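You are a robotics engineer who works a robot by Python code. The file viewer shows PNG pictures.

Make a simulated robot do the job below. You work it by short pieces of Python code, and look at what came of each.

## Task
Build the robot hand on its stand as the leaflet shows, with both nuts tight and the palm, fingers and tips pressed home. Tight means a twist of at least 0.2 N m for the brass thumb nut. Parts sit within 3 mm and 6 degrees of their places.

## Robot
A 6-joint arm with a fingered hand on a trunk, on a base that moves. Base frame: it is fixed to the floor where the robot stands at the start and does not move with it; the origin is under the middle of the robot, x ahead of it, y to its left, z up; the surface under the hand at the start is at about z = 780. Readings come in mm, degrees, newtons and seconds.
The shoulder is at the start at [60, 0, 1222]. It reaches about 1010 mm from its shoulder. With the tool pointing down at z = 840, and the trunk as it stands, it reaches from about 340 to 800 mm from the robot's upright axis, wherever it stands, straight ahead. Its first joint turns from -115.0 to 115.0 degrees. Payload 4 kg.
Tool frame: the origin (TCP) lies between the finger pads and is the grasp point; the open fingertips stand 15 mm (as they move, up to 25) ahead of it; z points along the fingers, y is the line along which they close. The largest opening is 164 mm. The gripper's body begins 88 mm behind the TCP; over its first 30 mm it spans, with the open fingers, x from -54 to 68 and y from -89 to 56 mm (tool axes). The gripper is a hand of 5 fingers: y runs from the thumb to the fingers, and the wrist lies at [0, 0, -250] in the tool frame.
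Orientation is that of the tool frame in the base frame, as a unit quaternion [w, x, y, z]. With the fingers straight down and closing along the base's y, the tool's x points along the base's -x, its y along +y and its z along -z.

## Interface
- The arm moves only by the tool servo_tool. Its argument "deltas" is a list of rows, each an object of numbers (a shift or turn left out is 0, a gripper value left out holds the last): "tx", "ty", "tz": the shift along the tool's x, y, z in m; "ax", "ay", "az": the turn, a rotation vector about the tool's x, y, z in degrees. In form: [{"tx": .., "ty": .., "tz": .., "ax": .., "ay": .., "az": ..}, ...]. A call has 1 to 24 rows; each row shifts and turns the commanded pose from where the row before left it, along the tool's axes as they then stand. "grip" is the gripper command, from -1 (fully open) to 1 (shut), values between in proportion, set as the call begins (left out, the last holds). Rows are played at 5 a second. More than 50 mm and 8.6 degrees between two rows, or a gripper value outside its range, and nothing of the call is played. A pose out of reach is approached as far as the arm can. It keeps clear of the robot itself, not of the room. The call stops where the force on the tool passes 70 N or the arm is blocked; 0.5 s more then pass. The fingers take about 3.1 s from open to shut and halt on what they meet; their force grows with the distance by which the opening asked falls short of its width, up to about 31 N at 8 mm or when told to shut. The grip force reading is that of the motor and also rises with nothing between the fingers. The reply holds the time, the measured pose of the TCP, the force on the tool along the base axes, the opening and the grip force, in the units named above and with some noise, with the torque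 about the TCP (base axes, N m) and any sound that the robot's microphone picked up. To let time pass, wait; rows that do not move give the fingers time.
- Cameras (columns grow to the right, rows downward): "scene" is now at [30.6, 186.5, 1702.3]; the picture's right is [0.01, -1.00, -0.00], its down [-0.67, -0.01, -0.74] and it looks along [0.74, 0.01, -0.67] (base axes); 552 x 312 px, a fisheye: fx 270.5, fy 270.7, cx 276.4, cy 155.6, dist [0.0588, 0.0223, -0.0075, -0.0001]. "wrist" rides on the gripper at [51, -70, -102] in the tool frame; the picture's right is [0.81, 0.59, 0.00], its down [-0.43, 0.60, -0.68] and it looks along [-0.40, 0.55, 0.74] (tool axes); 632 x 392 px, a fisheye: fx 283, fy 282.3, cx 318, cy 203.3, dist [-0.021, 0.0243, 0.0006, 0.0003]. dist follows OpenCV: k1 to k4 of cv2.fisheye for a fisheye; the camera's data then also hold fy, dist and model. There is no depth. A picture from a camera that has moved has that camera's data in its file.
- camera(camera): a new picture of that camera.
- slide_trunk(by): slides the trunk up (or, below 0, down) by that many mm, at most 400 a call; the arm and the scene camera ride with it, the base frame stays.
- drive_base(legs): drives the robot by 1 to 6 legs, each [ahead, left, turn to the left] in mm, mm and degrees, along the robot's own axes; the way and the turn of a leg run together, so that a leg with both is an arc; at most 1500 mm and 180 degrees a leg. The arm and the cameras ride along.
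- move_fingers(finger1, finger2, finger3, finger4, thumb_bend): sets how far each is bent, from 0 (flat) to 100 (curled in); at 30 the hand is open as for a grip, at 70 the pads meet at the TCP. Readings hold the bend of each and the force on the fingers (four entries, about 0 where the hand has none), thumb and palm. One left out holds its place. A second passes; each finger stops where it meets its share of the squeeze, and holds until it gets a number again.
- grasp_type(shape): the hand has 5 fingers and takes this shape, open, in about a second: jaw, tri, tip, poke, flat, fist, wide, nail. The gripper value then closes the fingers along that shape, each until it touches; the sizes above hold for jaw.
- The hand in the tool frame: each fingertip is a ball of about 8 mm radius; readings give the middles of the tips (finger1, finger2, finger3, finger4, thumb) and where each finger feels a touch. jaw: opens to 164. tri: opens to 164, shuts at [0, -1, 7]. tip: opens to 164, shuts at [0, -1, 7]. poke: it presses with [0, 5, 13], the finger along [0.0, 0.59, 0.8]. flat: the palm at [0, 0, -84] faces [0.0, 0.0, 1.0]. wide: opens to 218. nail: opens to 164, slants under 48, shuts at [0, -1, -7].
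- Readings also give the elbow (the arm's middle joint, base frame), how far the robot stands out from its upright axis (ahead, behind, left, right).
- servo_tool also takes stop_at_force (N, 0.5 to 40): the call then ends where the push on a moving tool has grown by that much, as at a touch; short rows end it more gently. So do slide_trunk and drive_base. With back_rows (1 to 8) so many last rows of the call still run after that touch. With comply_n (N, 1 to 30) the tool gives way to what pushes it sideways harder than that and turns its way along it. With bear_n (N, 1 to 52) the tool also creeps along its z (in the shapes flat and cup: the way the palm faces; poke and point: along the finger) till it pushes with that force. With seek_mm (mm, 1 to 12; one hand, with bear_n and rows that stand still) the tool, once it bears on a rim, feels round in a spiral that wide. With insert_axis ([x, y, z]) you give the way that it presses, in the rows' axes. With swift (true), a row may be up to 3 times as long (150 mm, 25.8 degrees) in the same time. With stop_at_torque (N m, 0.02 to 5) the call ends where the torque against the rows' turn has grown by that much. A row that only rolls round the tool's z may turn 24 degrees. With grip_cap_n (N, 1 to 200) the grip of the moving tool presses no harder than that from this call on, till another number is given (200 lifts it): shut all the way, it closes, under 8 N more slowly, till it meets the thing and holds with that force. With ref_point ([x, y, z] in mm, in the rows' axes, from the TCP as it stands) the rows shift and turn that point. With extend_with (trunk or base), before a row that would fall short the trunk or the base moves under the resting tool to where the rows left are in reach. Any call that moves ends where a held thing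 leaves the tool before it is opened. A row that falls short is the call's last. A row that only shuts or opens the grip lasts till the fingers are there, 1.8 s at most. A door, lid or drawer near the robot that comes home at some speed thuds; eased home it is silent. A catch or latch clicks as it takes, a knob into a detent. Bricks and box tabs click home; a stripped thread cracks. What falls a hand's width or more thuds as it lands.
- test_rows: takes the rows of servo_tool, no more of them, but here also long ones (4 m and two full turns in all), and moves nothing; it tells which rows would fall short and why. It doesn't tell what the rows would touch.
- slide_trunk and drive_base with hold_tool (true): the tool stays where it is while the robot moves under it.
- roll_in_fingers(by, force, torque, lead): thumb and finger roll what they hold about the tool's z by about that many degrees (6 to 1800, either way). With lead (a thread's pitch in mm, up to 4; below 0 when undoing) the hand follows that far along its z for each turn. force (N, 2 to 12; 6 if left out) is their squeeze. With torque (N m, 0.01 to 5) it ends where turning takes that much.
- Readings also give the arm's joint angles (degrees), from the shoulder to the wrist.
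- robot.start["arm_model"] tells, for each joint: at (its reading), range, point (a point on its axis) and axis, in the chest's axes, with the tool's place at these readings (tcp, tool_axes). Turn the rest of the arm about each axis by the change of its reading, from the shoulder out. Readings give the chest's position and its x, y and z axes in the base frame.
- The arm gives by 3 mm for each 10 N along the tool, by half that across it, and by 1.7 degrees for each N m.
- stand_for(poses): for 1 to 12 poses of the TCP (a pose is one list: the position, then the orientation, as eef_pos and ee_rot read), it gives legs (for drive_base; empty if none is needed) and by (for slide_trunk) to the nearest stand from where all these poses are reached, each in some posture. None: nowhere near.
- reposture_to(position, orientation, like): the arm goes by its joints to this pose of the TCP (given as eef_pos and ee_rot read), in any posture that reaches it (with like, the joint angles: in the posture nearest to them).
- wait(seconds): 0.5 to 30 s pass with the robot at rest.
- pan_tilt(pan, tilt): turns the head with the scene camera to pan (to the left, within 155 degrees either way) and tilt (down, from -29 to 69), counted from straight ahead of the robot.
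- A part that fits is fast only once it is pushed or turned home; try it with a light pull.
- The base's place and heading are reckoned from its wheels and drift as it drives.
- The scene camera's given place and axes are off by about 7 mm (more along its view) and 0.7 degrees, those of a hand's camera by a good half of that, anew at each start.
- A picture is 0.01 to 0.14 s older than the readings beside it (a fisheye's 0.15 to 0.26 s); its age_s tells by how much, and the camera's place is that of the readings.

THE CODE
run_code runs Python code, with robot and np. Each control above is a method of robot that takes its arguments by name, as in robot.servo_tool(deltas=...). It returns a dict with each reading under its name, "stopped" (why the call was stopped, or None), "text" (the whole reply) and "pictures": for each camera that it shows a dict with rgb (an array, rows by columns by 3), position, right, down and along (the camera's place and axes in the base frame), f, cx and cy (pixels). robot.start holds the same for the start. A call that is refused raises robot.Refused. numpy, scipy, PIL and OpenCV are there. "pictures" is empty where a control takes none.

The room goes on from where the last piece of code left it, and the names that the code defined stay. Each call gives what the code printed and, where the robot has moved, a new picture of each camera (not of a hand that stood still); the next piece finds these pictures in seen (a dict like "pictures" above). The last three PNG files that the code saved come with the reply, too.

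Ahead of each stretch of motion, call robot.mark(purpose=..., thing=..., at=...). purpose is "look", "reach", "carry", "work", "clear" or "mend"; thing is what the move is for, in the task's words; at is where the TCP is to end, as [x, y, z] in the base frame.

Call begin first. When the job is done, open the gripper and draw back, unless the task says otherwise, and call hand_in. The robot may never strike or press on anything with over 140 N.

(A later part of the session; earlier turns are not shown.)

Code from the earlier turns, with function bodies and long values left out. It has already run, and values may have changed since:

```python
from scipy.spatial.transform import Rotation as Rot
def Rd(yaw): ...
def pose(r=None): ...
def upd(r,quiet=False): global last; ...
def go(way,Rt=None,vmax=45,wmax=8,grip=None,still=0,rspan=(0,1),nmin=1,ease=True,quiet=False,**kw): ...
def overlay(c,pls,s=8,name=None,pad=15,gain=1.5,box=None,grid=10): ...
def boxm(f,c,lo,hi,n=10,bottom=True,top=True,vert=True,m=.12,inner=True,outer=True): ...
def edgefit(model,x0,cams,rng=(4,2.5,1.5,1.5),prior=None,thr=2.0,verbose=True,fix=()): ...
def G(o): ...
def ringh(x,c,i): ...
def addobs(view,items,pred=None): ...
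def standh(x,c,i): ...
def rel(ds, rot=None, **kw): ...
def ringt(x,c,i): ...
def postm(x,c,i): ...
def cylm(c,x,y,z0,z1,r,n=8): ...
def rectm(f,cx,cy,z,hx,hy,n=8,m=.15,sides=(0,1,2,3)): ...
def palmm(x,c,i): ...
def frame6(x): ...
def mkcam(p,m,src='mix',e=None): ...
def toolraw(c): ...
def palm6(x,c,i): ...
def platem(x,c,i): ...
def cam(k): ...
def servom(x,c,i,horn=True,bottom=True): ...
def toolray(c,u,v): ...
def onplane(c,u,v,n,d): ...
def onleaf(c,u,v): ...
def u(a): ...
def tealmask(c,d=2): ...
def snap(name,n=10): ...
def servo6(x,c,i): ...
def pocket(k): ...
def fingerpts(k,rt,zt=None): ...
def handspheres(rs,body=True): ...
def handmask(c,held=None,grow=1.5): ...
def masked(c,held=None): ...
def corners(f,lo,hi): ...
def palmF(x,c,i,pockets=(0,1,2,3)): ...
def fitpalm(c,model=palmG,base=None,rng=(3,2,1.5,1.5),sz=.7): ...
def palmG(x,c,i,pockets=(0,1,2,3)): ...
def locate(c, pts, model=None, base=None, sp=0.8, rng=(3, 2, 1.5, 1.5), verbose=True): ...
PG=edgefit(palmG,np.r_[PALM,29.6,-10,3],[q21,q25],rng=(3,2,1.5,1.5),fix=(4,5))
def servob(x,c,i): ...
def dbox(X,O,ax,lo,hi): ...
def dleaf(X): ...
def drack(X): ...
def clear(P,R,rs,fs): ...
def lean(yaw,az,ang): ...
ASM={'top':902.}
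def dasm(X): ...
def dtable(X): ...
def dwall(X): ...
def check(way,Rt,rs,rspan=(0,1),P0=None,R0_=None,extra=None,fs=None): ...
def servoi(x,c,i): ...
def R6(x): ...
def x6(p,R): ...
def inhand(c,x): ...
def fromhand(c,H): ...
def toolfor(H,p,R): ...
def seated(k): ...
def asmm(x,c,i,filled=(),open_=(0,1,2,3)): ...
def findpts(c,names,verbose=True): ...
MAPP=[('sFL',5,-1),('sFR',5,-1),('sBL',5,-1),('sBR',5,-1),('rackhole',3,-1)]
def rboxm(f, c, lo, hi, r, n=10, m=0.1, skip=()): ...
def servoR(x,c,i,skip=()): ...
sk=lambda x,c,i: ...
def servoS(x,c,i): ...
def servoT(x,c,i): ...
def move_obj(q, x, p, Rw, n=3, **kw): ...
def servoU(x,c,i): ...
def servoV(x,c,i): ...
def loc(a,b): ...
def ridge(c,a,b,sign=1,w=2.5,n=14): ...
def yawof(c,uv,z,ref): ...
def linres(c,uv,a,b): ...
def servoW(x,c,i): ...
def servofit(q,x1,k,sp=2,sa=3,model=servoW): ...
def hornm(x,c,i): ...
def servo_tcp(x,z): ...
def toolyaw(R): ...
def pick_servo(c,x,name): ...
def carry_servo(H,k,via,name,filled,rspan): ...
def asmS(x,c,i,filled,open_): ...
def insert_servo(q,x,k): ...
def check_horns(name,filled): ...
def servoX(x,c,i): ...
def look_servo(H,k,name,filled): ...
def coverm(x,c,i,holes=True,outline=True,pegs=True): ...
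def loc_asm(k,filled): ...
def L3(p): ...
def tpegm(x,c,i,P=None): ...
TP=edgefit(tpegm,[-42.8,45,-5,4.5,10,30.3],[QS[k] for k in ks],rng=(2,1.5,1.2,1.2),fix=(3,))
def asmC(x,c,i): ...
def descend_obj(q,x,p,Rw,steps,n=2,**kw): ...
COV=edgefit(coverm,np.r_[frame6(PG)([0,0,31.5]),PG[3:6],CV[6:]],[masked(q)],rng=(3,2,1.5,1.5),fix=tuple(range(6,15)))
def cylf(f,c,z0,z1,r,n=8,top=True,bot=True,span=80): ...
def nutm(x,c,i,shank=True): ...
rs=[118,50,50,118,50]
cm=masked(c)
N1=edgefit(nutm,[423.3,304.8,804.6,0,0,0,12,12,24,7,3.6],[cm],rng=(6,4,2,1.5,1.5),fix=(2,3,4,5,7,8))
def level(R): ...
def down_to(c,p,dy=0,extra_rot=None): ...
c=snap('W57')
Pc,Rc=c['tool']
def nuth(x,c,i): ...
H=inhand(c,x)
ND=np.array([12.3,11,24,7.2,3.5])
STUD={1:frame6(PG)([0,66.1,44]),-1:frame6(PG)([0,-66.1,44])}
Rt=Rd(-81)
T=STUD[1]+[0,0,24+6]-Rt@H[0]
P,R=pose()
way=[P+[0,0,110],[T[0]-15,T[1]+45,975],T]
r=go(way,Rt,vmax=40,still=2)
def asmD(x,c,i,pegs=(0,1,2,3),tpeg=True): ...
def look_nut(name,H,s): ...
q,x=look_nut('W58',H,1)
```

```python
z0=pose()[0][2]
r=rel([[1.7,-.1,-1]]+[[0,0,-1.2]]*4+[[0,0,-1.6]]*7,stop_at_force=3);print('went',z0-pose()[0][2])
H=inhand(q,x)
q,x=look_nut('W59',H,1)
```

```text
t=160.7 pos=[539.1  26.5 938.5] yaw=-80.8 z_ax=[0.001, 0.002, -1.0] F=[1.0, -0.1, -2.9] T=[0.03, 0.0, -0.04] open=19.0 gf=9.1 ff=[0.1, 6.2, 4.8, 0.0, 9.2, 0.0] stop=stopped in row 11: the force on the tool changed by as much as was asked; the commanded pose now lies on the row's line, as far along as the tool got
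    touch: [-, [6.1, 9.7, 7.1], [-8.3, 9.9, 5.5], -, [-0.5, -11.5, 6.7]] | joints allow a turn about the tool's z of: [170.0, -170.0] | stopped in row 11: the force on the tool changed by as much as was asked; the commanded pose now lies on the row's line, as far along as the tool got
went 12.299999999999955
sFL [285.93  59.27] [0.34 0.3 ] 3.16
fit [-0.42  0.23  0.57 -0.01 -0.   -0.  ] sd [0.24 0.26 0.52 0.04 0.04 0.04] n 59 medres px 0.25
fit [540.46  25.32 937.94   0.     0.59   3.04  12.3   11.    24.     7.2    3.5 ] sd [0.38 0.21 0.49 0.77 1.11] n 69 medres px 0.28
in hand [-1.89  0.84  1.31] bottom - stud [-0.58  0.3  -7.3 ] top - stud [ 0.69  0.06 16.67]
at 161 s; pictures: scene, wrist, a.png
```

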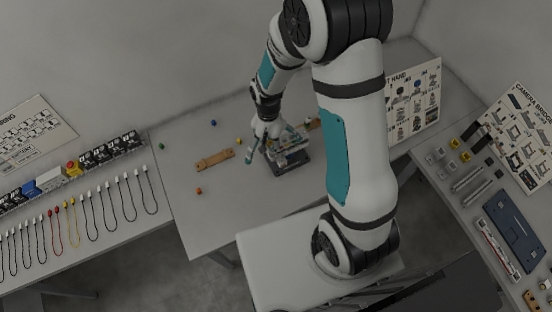

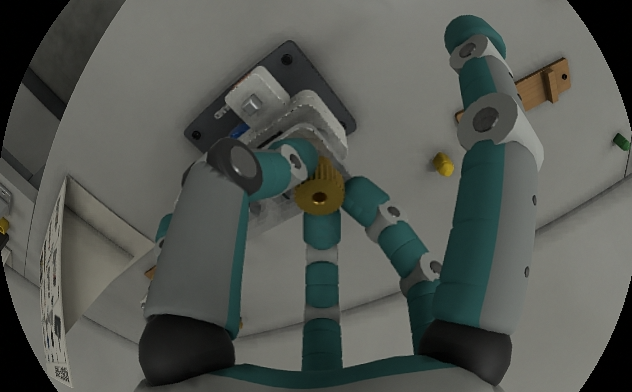

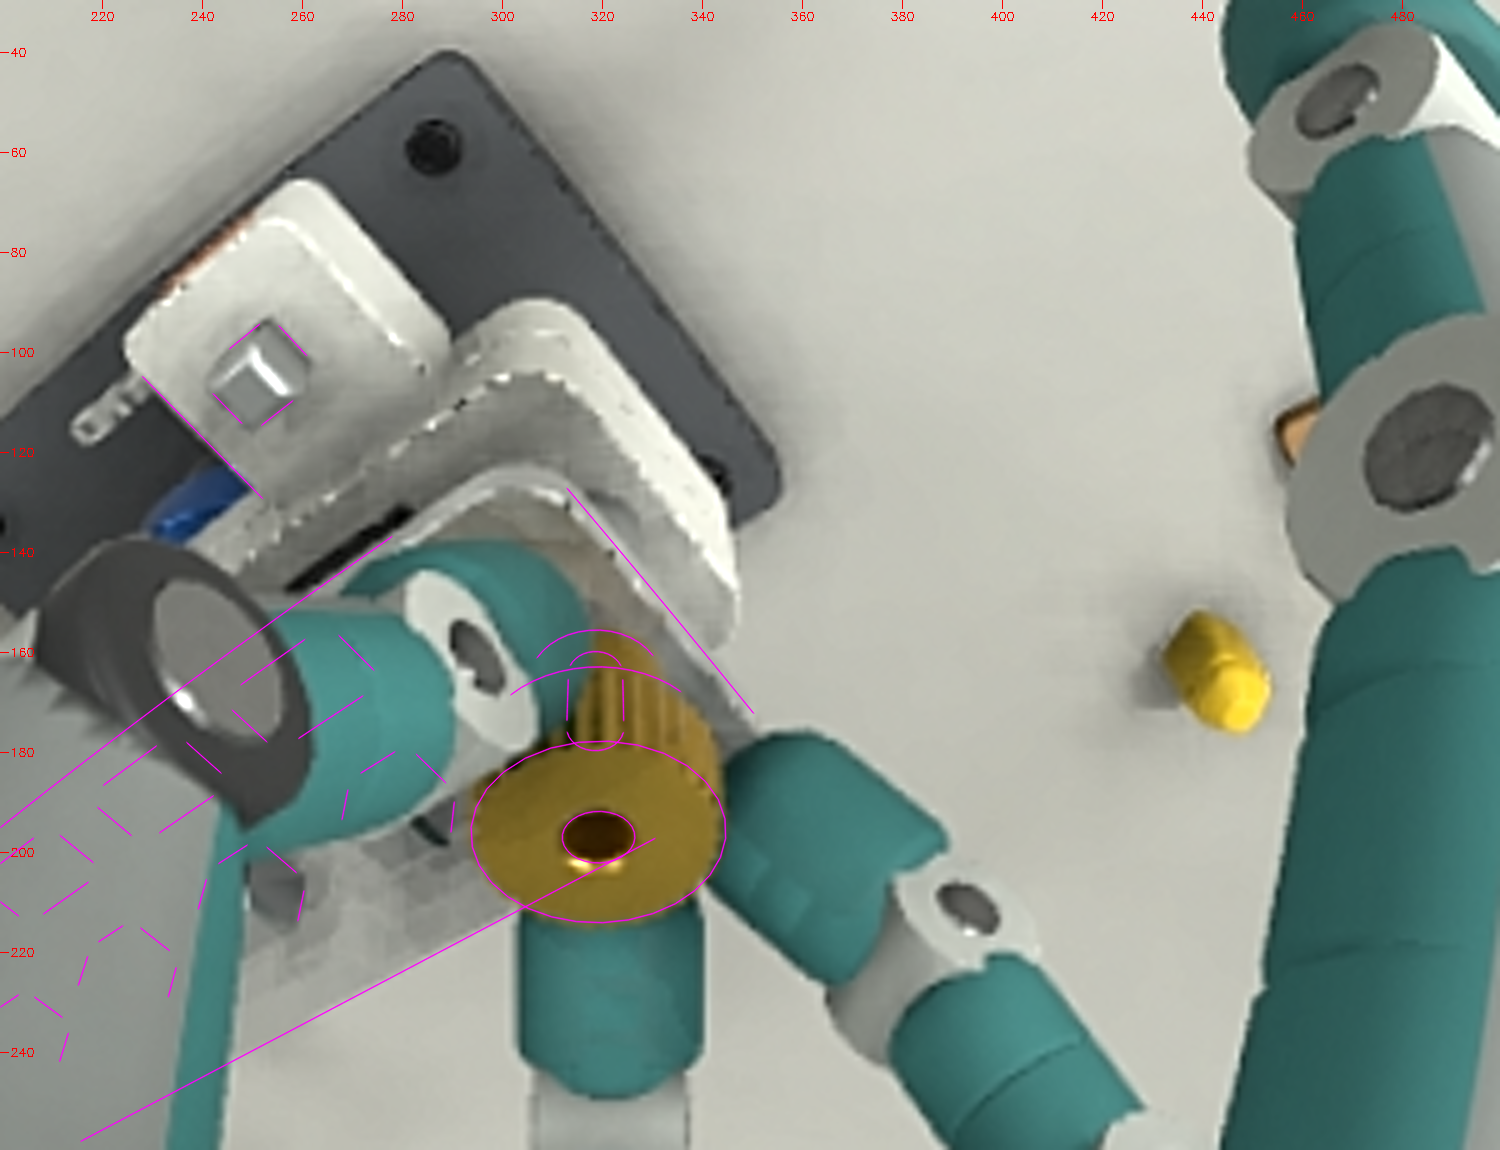

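```python
import inspect
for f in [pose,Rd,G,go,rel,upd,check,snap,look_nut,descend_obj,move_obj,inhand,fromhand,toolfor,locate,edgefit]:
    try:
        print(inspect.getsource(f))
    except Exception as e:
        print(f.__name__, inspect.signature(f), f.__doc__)
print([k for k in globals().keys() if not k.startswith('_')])
c=snap('W60')
from PIL import Image
Image.fromarray(c['rgb']).resize((1264,784),Image.LANCZOS).save('w60.png')
```

```text
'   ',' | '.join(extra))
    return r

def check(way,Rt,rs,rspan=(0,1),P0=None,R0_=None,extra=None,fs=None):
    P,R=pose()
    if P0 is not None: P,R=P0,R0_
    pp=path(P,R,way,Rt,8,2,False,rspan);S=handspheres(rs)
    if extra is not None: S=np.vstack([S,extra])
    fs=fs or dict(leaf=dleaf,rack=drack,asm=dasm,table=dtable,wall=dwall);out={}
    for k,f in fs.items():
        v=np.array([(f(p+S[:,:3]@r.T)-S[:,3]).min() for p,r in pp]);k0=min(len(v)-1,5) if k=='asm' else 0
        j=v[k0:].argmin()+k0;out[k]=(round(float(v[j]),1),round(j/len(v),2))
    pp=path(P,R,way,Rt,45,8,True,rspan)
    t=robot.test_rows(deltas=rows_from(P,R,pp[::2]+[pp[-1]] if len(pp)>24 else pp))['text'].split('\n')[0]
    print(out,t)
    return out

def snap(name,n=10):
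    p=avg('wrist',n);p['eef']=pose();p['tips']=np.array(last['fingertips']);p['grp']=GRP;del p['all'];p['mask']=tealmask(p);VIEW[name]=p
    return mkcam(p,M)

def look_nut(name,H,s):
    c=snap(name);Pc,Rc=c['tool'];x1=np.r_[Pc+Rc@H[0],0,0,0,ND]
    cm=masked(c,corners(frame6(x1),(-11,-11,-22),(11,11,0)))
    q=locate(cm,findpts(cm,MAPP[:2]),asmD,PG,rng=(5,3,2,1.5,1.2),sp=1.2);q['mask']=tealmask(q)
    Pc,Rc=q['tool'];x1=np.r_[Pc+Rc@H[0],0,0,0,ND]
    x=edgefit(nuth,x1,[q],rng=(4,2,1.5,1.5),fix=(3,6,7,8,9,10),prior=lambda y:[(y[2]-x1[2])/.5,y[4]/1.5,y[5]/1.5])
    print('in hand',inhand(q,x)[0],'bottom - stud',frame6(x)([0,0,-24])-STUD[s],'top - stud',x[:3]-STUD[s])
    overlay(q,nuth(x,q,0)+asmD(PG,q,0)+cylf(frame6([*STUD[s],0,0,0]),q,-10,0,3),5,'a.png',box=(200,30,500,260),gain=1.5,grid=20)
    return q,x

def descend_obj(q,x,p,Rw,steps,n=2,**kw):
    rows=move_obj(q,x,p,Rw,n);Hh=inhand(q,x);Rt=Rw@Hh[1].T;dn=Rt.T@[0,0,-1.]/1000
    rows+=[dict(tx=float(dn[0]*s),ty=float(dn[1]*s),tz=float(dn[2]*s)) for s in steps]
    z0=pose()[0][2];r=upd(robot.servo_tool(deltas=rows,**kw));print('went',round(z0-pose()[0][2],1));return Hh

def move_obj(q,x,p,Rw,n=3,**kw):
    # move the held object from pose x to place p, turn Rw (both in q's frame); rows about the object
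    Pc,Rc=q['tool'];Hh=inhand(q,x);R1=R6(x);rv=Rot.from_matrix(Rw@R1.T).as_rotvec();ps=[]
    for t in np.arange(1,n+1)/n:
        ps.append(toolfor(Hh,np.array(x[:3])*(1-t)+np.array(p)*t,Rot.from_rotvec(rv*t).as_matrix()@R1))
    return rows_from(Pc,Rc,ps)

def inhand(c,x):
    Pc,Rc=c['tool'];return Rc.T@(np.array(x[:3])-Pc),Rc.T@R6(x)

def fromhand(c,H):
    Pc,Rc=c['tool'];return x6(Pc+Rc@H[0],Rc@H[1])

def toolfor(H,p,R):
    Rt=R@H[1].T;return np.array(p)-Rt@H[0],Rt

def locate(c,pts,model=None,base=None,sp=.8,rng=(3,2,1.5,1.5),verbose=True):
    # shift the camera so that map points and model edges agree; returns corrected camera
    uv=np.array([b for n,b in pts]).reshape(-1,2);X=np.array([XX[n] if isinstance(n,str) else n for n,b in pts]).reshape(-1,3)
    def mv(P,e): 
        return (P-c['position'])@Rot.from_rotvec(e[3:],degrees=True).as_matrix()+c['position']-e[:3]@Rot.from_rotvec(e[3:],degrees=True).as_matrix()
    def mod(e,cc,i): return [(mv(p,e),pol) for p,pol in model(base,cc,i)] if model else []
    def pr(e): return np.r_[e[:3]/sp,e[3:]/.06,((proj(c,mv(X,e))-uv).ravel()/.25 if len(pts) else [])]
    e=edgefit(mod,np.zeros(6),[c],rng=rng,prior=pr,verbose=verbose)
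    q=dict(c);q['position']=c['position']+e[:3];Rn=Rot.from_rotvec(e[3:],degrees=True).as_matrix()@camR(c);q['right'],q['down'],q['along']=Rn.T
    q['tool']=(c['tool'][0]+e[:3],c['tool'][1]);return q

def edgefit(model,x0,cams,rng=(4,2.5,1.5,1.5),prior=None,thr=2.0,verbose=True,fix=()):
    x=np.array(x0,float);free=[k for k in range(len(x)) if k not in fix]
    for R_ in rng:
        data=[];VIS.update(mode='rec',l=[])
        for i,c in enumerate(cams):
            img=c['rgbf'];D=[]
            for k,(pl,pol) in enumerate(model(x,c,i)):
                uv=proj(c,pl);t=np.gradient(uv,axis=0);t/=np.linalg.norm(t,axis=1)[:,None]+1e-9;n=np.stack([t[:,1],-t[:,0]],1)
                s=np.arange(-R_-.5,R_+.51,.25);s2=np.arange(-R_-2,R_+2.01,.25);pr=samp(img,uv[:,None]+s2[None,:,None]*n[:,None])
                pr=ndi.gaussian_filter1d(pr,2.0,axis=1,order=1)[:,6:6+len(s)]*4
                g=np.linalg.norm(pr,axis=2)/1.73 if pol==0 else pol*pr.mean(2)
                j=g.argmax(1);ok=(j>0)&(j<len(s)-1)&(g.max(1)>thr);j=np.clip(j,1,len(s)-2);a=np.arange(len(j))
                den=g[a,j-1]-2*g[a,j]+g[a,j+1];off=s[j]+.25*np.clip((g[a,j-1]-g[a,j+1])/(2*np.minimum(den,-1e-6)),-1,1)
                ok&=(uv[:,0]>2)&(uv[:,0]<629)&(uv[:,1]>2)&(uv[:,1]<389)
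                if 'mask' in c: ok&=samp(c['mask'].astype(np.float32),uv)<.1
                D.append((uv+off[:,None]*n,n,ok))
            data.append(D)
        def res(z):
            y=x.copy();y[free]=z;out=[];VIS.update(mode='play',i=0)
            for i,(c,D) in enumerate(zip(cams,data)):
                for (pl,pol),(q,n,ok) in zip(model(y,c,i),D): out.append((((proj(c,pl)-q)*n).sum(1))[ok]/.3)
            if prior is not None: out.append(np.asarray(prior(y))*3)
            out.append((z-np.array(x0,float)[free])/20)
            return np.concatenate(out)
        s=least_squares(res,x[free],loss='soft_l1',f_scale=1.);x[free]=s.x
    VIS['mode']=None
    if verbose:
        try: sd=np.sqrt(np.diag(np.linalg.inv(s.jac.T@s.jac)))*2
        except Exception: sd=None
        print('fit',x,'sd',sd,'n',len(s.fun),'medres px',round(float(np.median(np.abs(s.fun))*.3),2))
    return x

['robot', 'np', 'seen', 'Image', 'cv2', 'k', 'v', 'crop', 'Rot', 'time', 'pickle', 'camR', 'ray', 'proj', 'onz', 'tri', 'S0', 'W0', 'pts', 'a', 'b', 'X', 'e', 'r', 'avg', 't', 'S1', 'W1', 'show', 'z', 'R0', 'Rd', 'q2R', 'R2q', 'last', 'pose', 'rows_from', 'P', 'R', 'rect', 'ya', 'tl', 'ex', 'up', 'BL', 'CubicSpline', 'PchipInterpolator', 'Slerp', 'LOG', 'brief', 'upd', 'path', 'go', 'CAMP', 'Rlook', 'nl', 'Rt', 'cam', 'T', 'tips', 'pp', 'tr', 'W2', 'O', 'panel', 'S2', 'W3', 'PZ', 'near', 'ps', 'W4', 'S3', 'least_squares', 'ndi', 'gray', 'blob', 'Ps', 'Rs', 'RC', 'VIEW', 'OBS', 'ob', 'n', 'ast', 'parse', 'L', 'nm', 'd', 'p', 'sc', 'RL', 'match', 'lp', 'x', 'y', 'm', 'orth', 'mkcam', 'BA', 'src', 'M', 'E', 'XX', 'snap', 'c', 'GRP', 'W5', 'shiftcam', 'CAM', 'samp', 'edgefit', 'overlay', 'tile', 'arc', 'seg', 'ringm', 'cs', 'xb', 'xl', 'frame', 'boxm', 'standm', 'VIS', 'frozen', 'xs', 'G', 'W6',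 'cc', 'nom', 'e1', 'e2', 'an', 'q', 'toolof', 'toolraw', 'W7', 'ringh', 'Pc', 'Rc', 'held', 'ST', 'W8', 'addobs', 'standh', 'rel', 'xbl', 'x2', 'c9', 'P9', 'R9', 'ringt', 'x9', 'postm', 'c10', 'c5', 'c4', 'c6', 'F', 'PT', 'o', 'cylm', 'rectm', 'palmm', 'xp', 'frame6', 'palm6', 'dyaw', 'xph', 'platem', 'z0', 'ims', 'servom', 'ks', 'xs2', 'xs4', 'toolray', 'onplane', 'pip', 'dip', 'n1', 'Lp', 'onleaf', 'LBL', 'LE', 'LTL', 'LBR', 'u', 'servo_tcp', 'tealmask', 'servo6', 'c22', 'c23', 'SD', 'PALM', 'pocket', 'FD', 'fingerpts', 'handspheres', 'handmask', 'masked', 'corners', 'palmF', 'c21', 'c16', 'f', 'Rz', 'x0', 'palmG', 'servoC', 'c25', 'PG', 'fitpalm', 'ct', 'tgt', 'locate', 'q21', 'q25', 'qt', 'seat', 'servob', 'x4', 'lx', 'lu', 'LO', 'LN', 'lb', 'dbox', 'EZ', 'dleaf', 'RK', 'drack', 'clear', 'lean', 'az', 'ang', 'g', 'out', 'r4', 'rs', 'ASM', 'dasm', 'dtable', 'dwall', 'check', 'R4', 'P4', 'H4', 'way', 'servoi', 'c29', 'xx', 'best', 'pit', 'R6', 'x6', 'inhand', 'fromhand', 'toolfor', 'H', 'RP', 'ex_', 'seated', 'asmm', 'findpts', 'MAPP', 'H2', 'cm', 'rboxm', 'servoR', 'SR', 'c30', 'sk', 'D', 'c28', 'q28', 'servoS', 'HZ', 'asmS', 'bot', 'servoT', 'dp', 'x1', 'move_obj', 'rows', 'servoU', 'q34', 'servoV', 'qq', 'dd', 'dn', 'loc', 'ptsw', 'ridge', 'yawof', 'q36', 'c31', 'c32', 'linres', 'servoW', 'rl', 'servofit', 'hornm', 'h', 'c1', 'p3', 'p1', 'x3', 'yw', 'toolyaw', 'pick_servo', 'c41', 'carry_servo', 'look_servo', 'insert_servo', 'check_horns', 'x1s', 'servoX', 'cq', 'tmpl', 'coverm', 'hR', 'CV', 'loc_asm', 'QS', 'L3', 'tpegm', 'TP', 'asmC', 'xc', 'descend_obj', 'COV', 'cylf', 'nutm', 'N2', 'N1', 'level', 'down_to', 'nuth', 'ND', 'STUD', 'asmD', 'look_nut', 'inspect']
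at 161 s; pictures: w60.png
```

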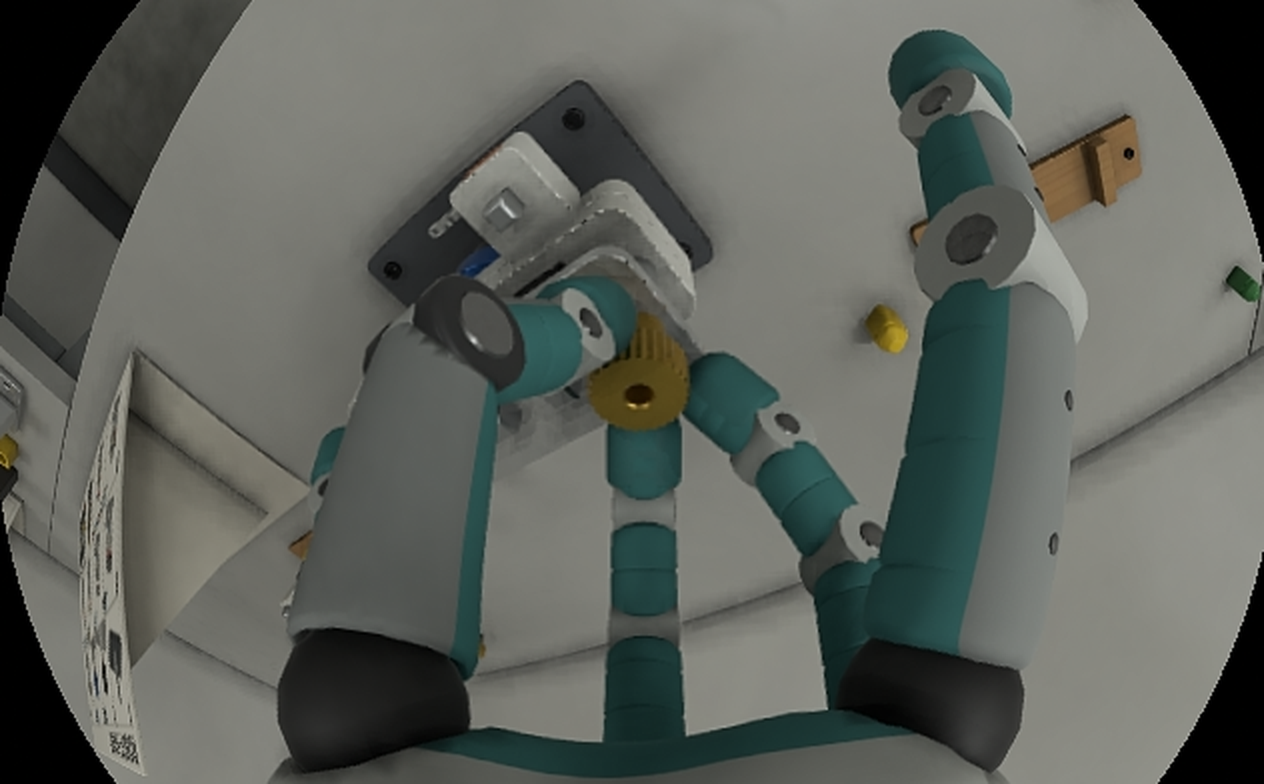

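```python
robot.mark(purpose='work',thing='left brass thumb nut',at=[539.1,26.5,936])
r=upd(robot.roll_in_fingers(by=540,force=8,torque=0.28,lead=1.0))
print(r['text'])
c=snap('W61')
Image.fromarray(c['rgb']).resize((1264,784),Image.LANCZOS).save('w61.png')
```

```text
t=199.2 pos=[540.1  24.4 936.3] yaw=-81.5 z_ax=[-0.005, 0.004, -1.0] F=[0.3, 0.3, 0.2] T=[0.0, 0.02, 0.01] open=26.0 gf=0.1 ff=[0.1, 0.0, 0.1, 0.1, 0.0, 0.0] stop=None
    mean force: [-0.03, 0.14, 0.16] | fingers rolled: 540.0 | strokes: 5
time: 199.2
eef_pos: [540.1, 24.4, 936.3]
ee_rot: [-0.003, 0.653, 0.758, 0.0]
ft_force: [0.3, 0.3, 0.2]
mean force: [-0.03, 0.14, 0.16]
torque: [0.0, 0.02, 0.01]
opening: 26.0
gripper_force: 0.1
shape: tip
bend: [0.0, 63.0, 63.0, 0.0, 64.0]
finger forces: [0.1, 0.0, 0.1, 0.1, 0.0, 0.0]
fingertips: [[112.0, -36.2, -10.3], [13.7, 17.4, 7.0], [-13.4, 17.4, 7.3], [-111.3, -37.4, -10.2], [0.4, -21.9, 7.3]]
joint angles: [-6.0, 24.7, 0.0, 127.4, 0.8, 28.1, -3.2]
elbow: [315.1, -2.9, 1527.0]
trunk travel left (down, up): [-750.0, 240.0]
robot x, y, heading: [75.4, -23.2, -0.2]
stands out: [527.0, 335.0, 308.0, 308.0]
chest position: [76.4, -18.0, 1221.6]
chest axes: [[1.0, 0.0005, -0.0012], [-0.0005, 1.0, -0.001], [0.0012, 0.001, 1.0]]
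head pan, tilt: [-18.0, 59.9]
fingers rolled: 540.0
strokes: 5
at 199 s; pictures: scene, wrist, w61.png
```

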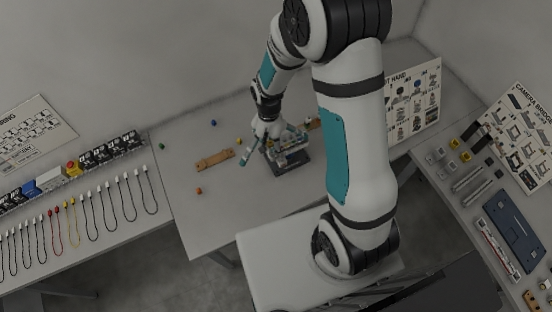

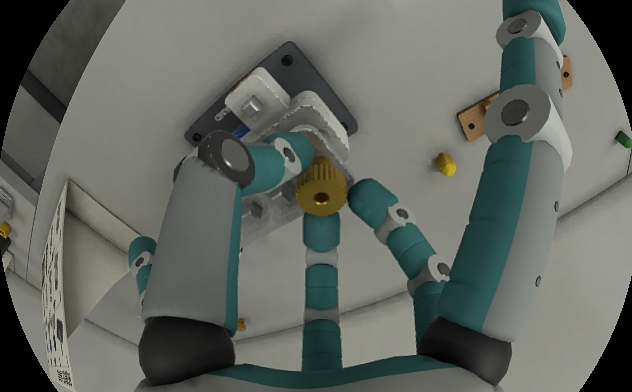

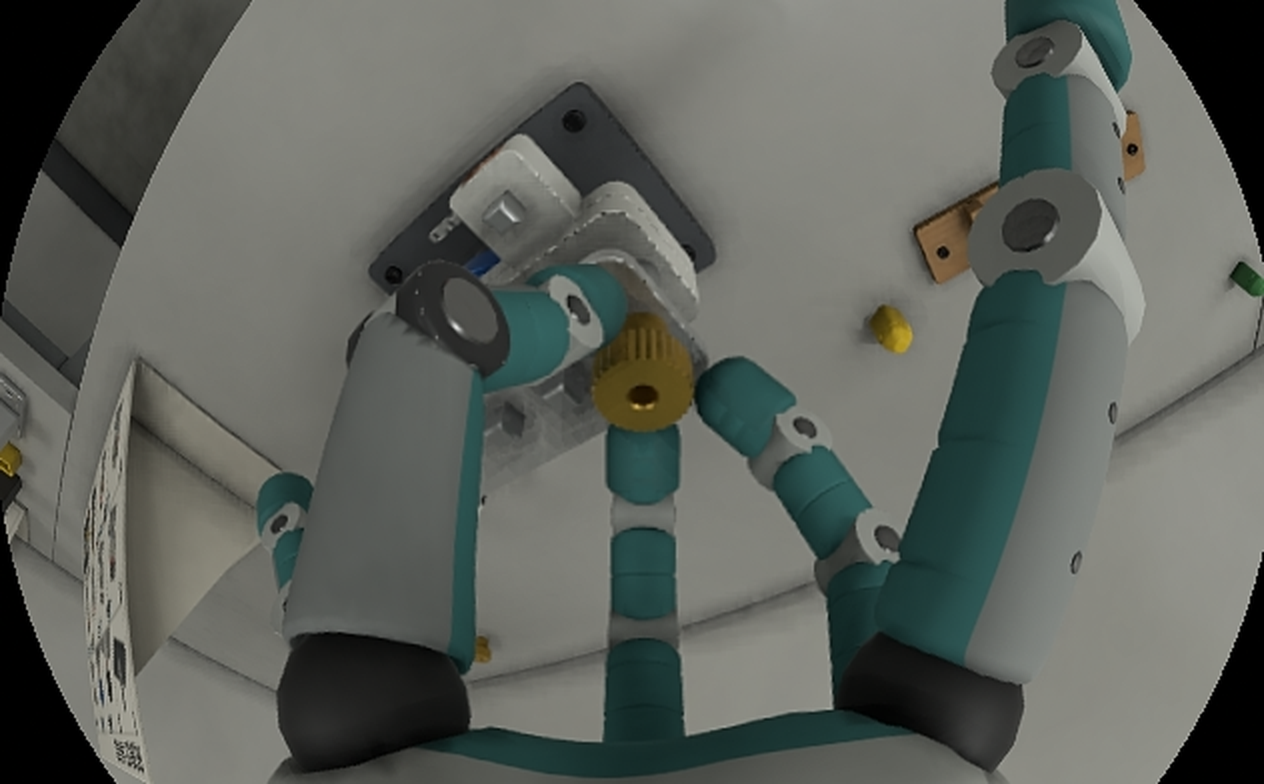

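```python
def nut_height(name,s):
    c=cam(name);Pc,Rc=c['tool'];x1=np.r_[STUD[s]+[0,0,15],0,0,0,ND]
    cm=masked(c,corners(frame6(x1),(-11,-11,-22),(11,11,0)))
    q=locate(cm,findpts(cm,MAPP[:2]),asmD,PG,rng=(5,3,2,1.5,1.2),sp=1.2);q['mask']=tealmask(q)
    x=edgefit(nuth,x1,[q],rng=(6,4,2,1.5,1.5),fix=(3,4,5,6,7,8,9,10),prior=lambda y:[(y[0]-x1[0])/.3,(y[1]-x1[1])/.3])
    print(name,'top',x[:3],'top-stud',x[:3]-STUD[s],'tool',q['tool'][0]);return q,x
for nme in ['W60','W61']: q,x=nut_height(nme,1)
overlay(q,nuth(x,q,0)+asmD(PG,q,0),5,'a.png',box=(200,30,500,260),gain=1.5,grid=20)
print(STUD,ND,COV)
```

```text
sFL [285.93  59.27] [0.35 0.3 ] 3.2
fit [-0.46  0.33  0.71 -0.01 -0.   -0.  ] sd [0.25 0.27 0.52 0.05 0.04 0.04] n 60 medres px 0.27
fit [540.22  25.49 938.21   0.     0.     0.    12.3   11.    24.     7.2    3.5 ] sd [0.6  0.32 0.8 ] n 64 medres px 0.35
W60 top [540.22  25.49 938.21] top-stud [ 0.45  0.23 16.94] tool [539.29  27.14 939.41]
sFL [286.68  59.77] [-0.29  0.69] 3.49
fit [-0.52  0.88  1.2   0.    0.    0.  ] sd [0.21 0.22 0.35 0.04 0.04 0.04] n 66 medres px 0.31
fit [539.83  25.34 937.7    0.     0.     0.    12.3   11.    24.     7.2    3.5 ] sd [0.23 0.14 0.33] n 63 medres px 0.46
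W61 top [539.83  25.34 937.7 ] top-stud [ 0.06  0.08 16.42] tool [539.63  25.59 937.39]
{1: array([539.77,  25.26, 921.28]), -1: array([ 560.75, -105.26,  921.28])} [12.3 11.  24.   7.2  3.5] [550.15 -39.87 910.61   9.    -0.1    0.5    4.12 -17.76   4.9    8.53  25.11  75.64   5.     4.49  10.  ]
at 199 s; pictures: a.png
```

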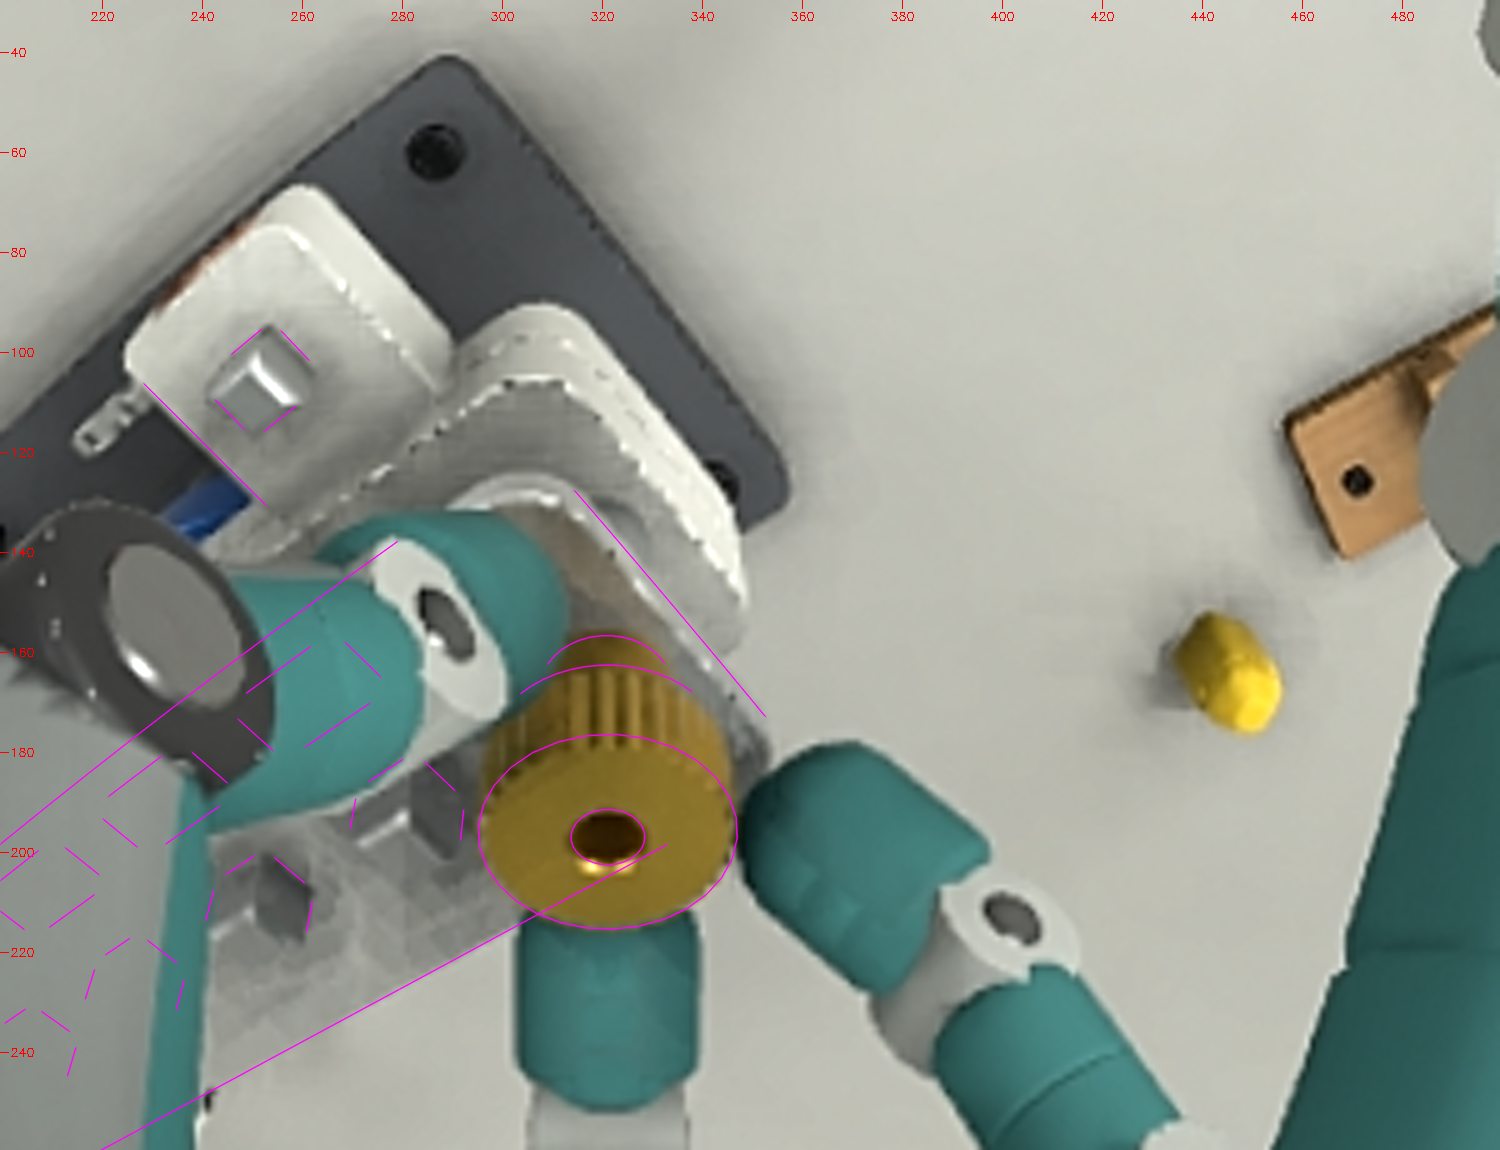

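```python
robot.mark(purpose='work',thing='left brass thumb nut',at=[540,24.5,934])
r=upd(robot.roll_in_fingers(by=1080,force=8,torque=0.28,lead=1.0))
c=snap('W62')
q,x=nut_height('W62',1)
overlay(q,nuth(x,q,0)+asmD(PG,q,0),4,'a.png',box=(200,30,500,260),gain=1.5,grid=20)
```

```text
t=285.7 pos=[543.7  25.9 933.8] yaw=161.5 z_ax=[-0.019, -0.005, -1.0] F=[0.1, -0.4, -0.1] T=[0.05, 0.0, 0.01] open=74.9 gf=0.0 ff=[0.1, 0.1, 0.1, 0.0, 0.1, 0.1] stop=None
    mean force: [0.64, -0.28, 0.17] | fingers rolled: 1017.0 | strokes: 8
sFL [305.26 130.83] [-8.91 -2.35] 1.11
sFR [406.52 176.41] [-0.92 -1.84] 1.02
fit [-1.15 -0.6   0.33 -0.01 -0.   -0.  ] sd [0.28 0.3  0.43 0.04 0.04 0.04] n 81 medres px 0.19
fit [539.69  24.98 936.36   0.     0.     0.    12.3   11.    24.     7.2    3.5 ] sd [0.26 0.21 0.38] n 85 medres px 0.64
W62 top [539.69  24.98 936.36] top-stud [-0.08 -0.28 15.08] tool [544.04  25.64 934.08]
at 286 s; pictures: scene, wrist, a.png
```

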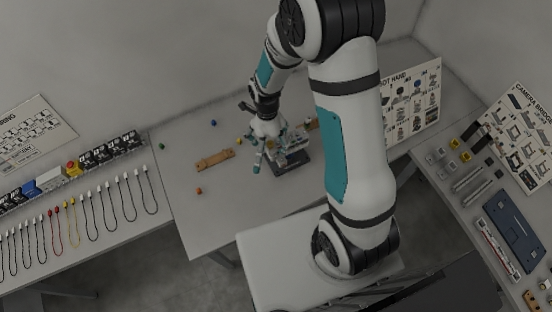

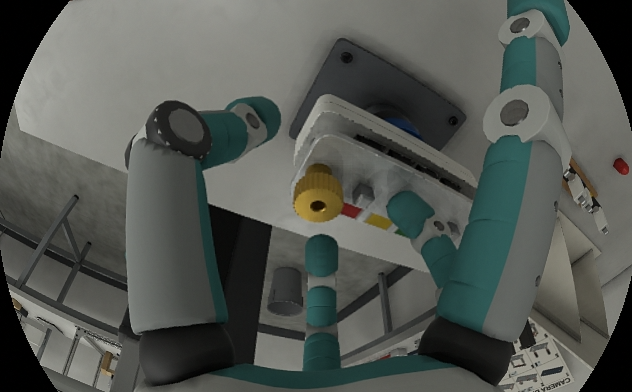

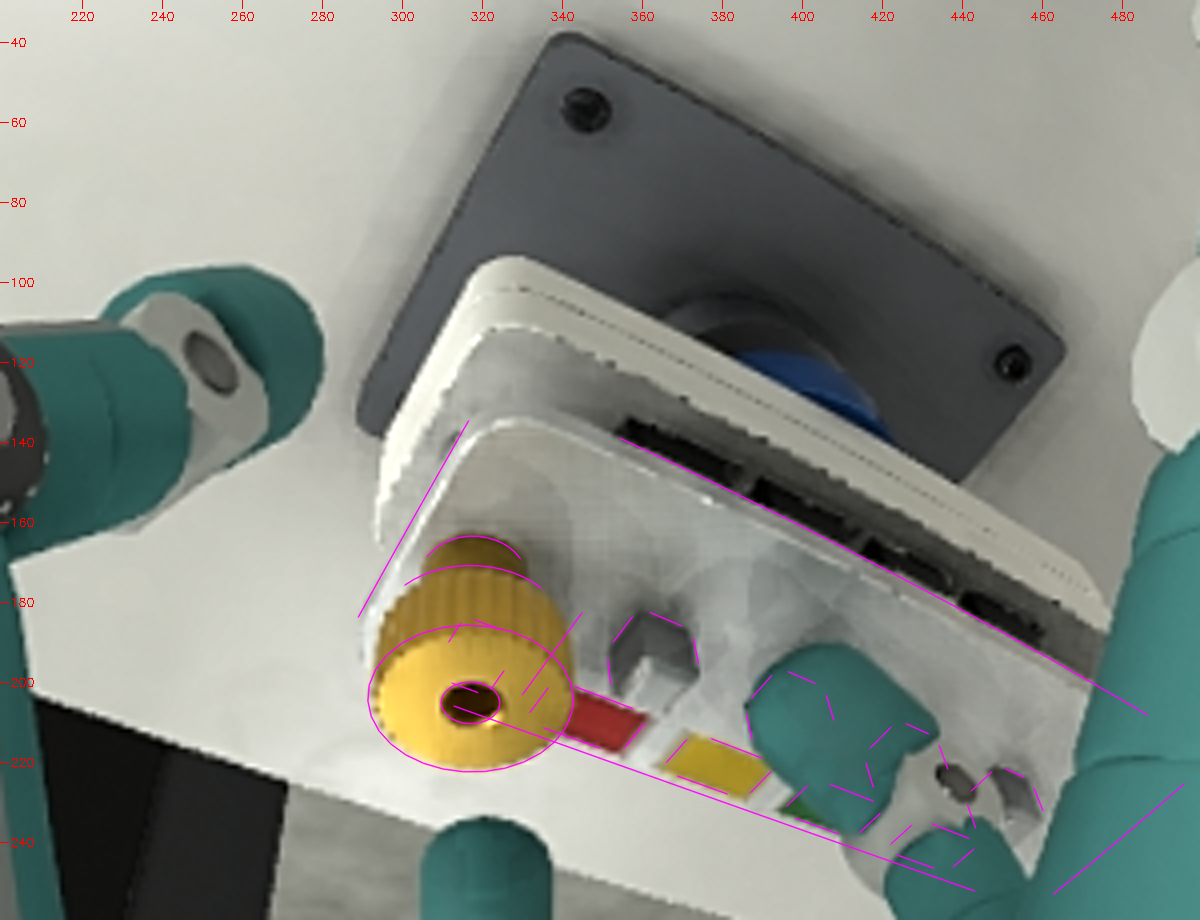

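```python
def spin(total,step,shift=(0,0,0),lev=False,nshift=2,still=0,**kw):
    # turn about the vertical (positive = clockwise from above); world shift in the first rows
    P,R=pose();n=int(np.ceil(abs(total)/step-1e-9));ds=[];ro=[]
    if lev:
        ds.append(np.array(shift,float));ro.append(level(R))
    for i in range(n):
        ds.append(np.zeros(3) if lev else (np.array(shift,float)/nshift if i<nshift else np.zeros(3)));ro.append(None)
    rows=[];k=0
    if lev:
        t=R.T@ds[0]/1000;a=R.T@ro[0];rows.append(dict(tx=float(t[0]),ty=float(t[1]),tz=float(t[2]),ax=float(a[0]),ay=float(a[1]),az=float(a[2]+np.sign(total)*6)));total-=np.sign(total)*6
        n=int(np.ceil(abs(total)/step-1e-9));rows+=[dict(az=float(total/n)) for _ in range(n)]
    else:
        for d in ds:
            t=R.T@d/1000;r_=dict(az=float(total/n))
            if np.abs(t).max()>0: r_.update(tx=float(t[0]),ty=float(t[1]),tz=float(t[2]))
            rows.append(r_);R=R@Rot.from_euler('z',total/n,degrees=True).as_matrix()
    rows+=[{'tx':0.}]*still
    return upd(robot.servo_tool(deltas=rows,**kw))
robot.mark(purpose='work',thing='left brass thumb nut',at=[539.5,25.4,937.3])
r=spin(-235,22,shift=(-4.3,-0.4,3.6),lev=True,still=2,grip=G(44),grip_cap_n=22)
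print(r['joint angles'],r['fingertips'])
c=snap('W63');q,x=nut_height('W63',1)
overlay(q,nuth(x,q,0)+asmD(PG,q,0),4,'a.png',box=(170,30,470,260),gain=1.5,grid=20)
```

```text
t=288.6 pos=[539.   27.1 937.9] yaw=36.4 z_ax=[-0.01, -0.003, -1.0] F=[0.5, -0.7, -0.8] T=[-0.01, 0.02, 0.0] open=43.7 gf=0.0 ff=[0.0, 0.0, 0.1, 0.1, 0.0, 0.1] stop=None
    mean force: [-0.16, 0.14, 0.17] | joints allow a turn about the tool's z of: [290.0, -50.0]
[-6.3, 24.8, 0.0, 127.0, 0.0, 28.7, -120.1] [[113.2, -37.9, -10.7], [17.5, 24.5, 5.6], [-18.6, 24.9, 6.8], [-110.6, -35.5, -8.8], [-0.5, -29.6, 7.2]]
sFL [364.16  78.49] [-0.02  9.57] 1.08
fit [-0.   -0.58  1.55  0.    0.   -0.22] sd [0.13 0.15 0.31 0.04 0.04 0.13] n 163 medres px 0.4
fit [539.01  25.21 935.02   0.     0.     0.    12.3   11.    24.     7.2    3.5 ] sd [0.1  0.22 0.29] n 85 medres px 0.58
W63 top [539.01  25.21 935.02] top-stud [-0.76 -0.05 13.74] tool [539.8   25.47 939.28]
at 289 s; pictures: scene, wrist, a.png
```

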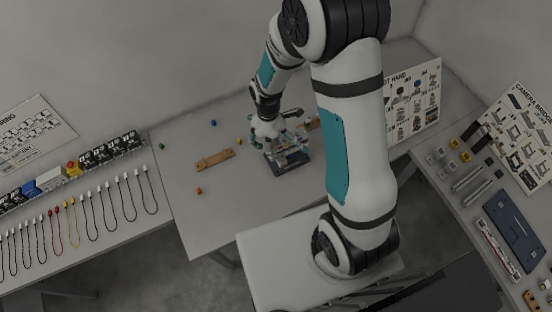

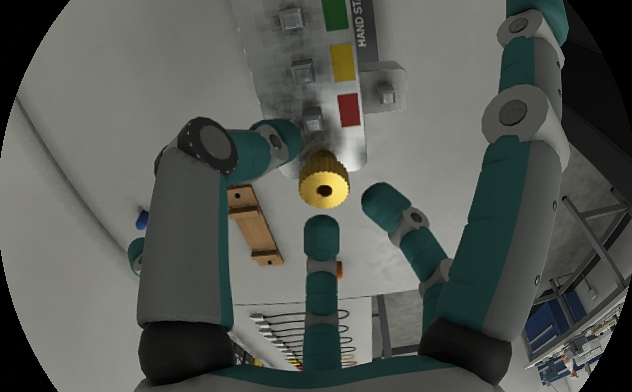

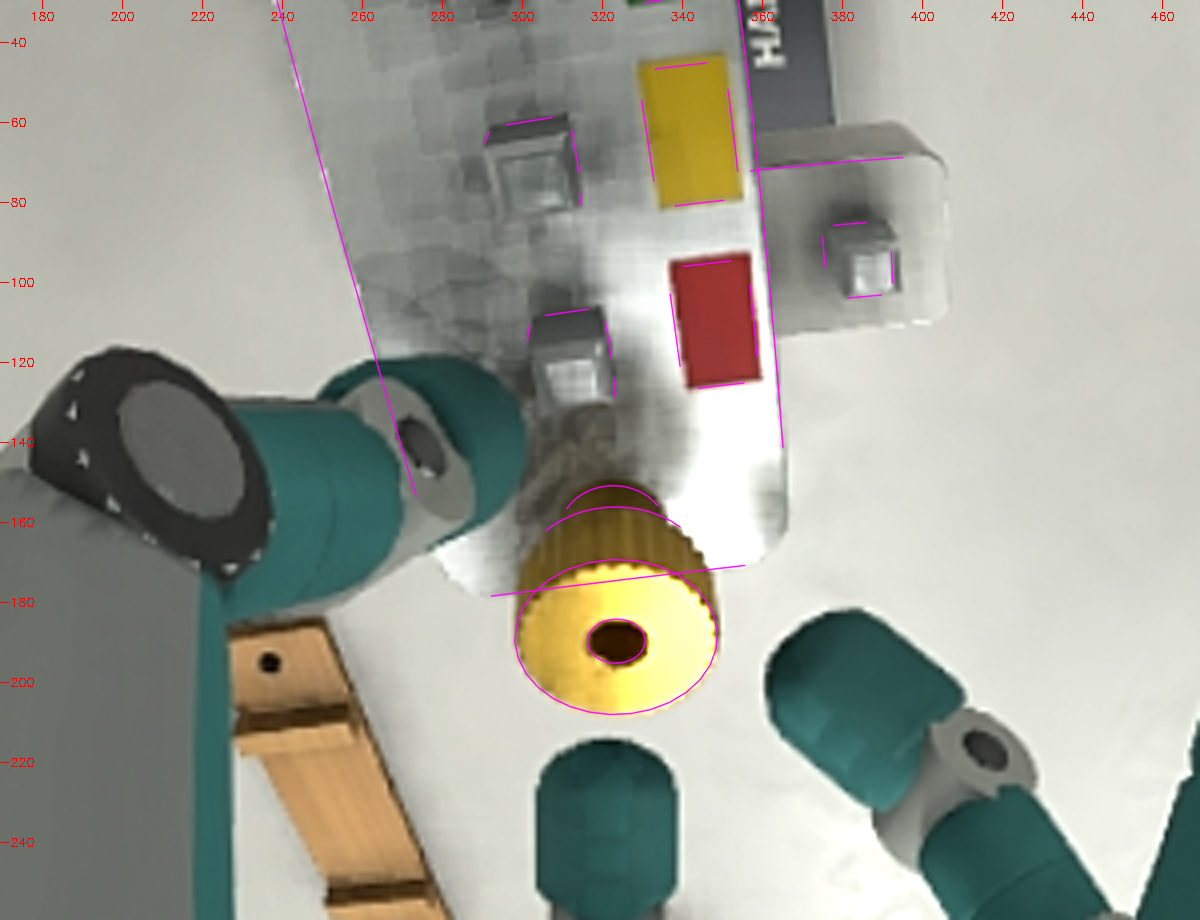

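```python
r=rel([[-.2,-.1,-1.5],[0,0,-1.0]]+[[0,0,0]]*5,grip=1,grip_cap_n=24)
print(r['fingertips'],r['finger forces'])
r=spin(120,5,stop_at_torque=0.24)
print(r['joint angles'],r['torque'],r['fingertips'])
r=upd(robot.wait(seconds=0.5));print(r['torque'])
```

```text
t=290.5 pos=[540.7  25.3 934.2] yaw=36.2 z_ax=[-0.006, -0.002, -1.0] F=[1.4, -0.1, -0.3] T=[0.01, -0.03, 0.03] open=19.0 gf=23.5 ff=[0.1, 13.7, 13.5, 0.0, 23.2, 0.0] stop=None
    mean force: [0.49, 0.13, 0.15] | touch: [-, [7.7, 9.9, 5.6], [-7.5, 10.0, 7.1], -, [0.5, -12.1, 5.9]] | joints allow a turn about the tool's z of: [290.0, -50.0]
[[102.7, -34.1, -3.9], [9.5, 15.0, 5.8], [-9.4, 14.2, 6.6], [-102.3, -33.0, -2.4], [-0.2, -17.4, 5.7]] [0.1, 13.7, 13.5, 0.0, 23.2, 0.0]
t=297.7 pos=[545.5  14.3 934.2] yaw=-60.1 z_ax=[-0.004, -0.002, -1.0] F=[2.3, -17.4, -0.4] T=[-0.06, 0.03, 0.03] open=17.7 gf=24.1 ff=[0.0, 10.4, 8.2, 0.1, 17.8, 0.1] stop=stopped in row 20: the torque grew by the amount asked; the commanded pose is now the measured one
    touch: [-, [0.8, 8.1, 0.2], [-2.1, 2.0, -0.1], -, [2.9, -8.2, 4.3]] | joints allow a turn about the tool's z of: [190.0, -150.0] | stopped in row 20: the torque grew by the amount asked; the commanded pose is now the measured one
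[-5.0, 25.5, 0.0, 126.5, -0.6, 28.1, -24.5] [-0.06, 0.03, 0.03] [[89.6, -29.1, 4.5], [-2.1, 11.5, 1.5], [-5.7, 0.3, 0.4], [-94.0, -31.2, 3.1], [0.0, -11.5, 3.7]]
t=298.2 pos=[545.6  14.2 934.1] yaw=-60.0 z_ax=[-0.002, -0.003, -1.0] F=[2.3, -16.9, 0.2] T=[-0.06, 0.01, 0.07] open=17.6 gf=23.7 ff=[0.0, 10.3, 8.4, 0.0, 17.6, 0.0] stop=None
    mean force: [2.94, -16.99, 0.2] | touch: [-, [0.3, 8.7, 0.0], [-2.7, 1.7, -0.1], -, [3.0, -7.3, 3.4]]
[-0.06, 0.01, 0.07]
at 298 s; pictures: scene, wrist
```

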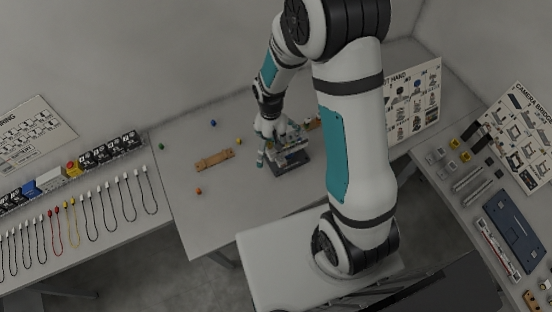

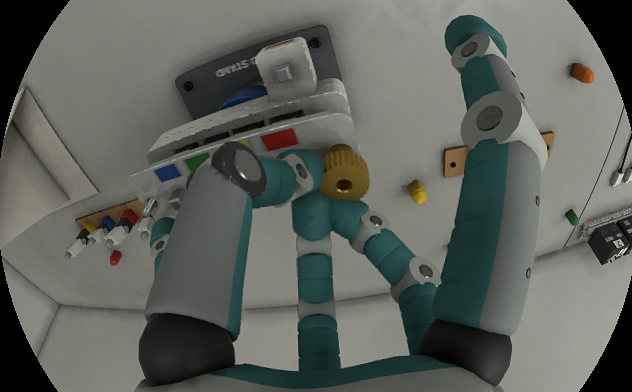

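```python
robot.mark(purpose='mend',thing='left brass thumb nut',at=[539.8,25.3,950])
r=rel([[.6,-3.2,0],[.3,-1,4],[0,0,8],[0,0,4]],grip=G(20))
r=upd(robot.grasp_type(shape='jaw'))
P,R=pose()
r=spin(-60,20,shift=(539.8-P[0],25.3-P[1],-3),lev=True,still=3,grip=G(52))
print(r['joint angles'],r['fingertips'])
c=snap('W64');q,x=nut_height('W64',1)
overlay(q,nuth(x,q,0)+asmD(PG,q,0),4,'a.png',box=(170,30,470,260),gain=1.5,grid=20)
```

```text
t=299.4 pos=[545.8  14.4 949.5] yaw=-60.0 z_ax=[-0.004, -0.002, -1.0] F=[0.2, -0.1, -0.1] T=[0.02, -0.03, -0.02] open=19.0 gf=0.0 ff=[0.0, 0.0, 0.0, 0.0, 0.0, 0.1] stop=None
    joints allow a turn about the tool's z of: [190.0, -140.0]
t=300.3 pos=[545.5  14.2 949.5] yaw=-60.0 z_ax=[-0.005, -0.001, -1.0] F=[0.2, 0.5, 0.7] T=[0.0, -0.05, -0.01] open=163.7 gf=0.1 ff=[0.0, 0.0, 0.0, 0.0, 0.1, 0.0] stop=None
t=302.2 pos=[540.3  27.  949. ] yaw=-0.2 z_ax=[0.002, -0.006, -1.0] F=[-0.5, -0.2, -0.1] T=[0.03, -0.04, 0.0] open=66.5 gf=0.0 ff=[0.1, 0.0, 0.1, 0.0, 0.0, 0.1] stop=None
    mean force: [0.04, 0.1, 0.0] | joints allow a turn about the tool's z of: [250.0, -90.0]
[-6.6, 22.9, 0.0, 127.5, -0.7, 29.4, -82.6] [[35.5, -12.6, 6.6], [22.2, 30.3, 7.0], [-22.1, 29.8, 6.9], [-36.2, -12.4, 7.1], [-0.4, -47.3, 7.3]]
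sFL [349.76  51.45] [-8.72  0.97] 1.45
fit [-0.17 -0.89  1.19 -0.01  0.01  0.22] sd [0.13 0.16 0.21 0.04 0.04 0.08] n 195 medres px 0.18
fit [539.82  25.09 934.82   0.     0.     0.    12.3   11.    24.     7.2    3.5 ] sd [0.19 0.26 0.43] n 87 medres px 0.46
W64 top [539.82  25.09 934.82] top-stud [ 0.05 -0.17 13.55] tool [540.65  26.01 949.81]
at 302 s; pictures: scene, wrist, a.png
```

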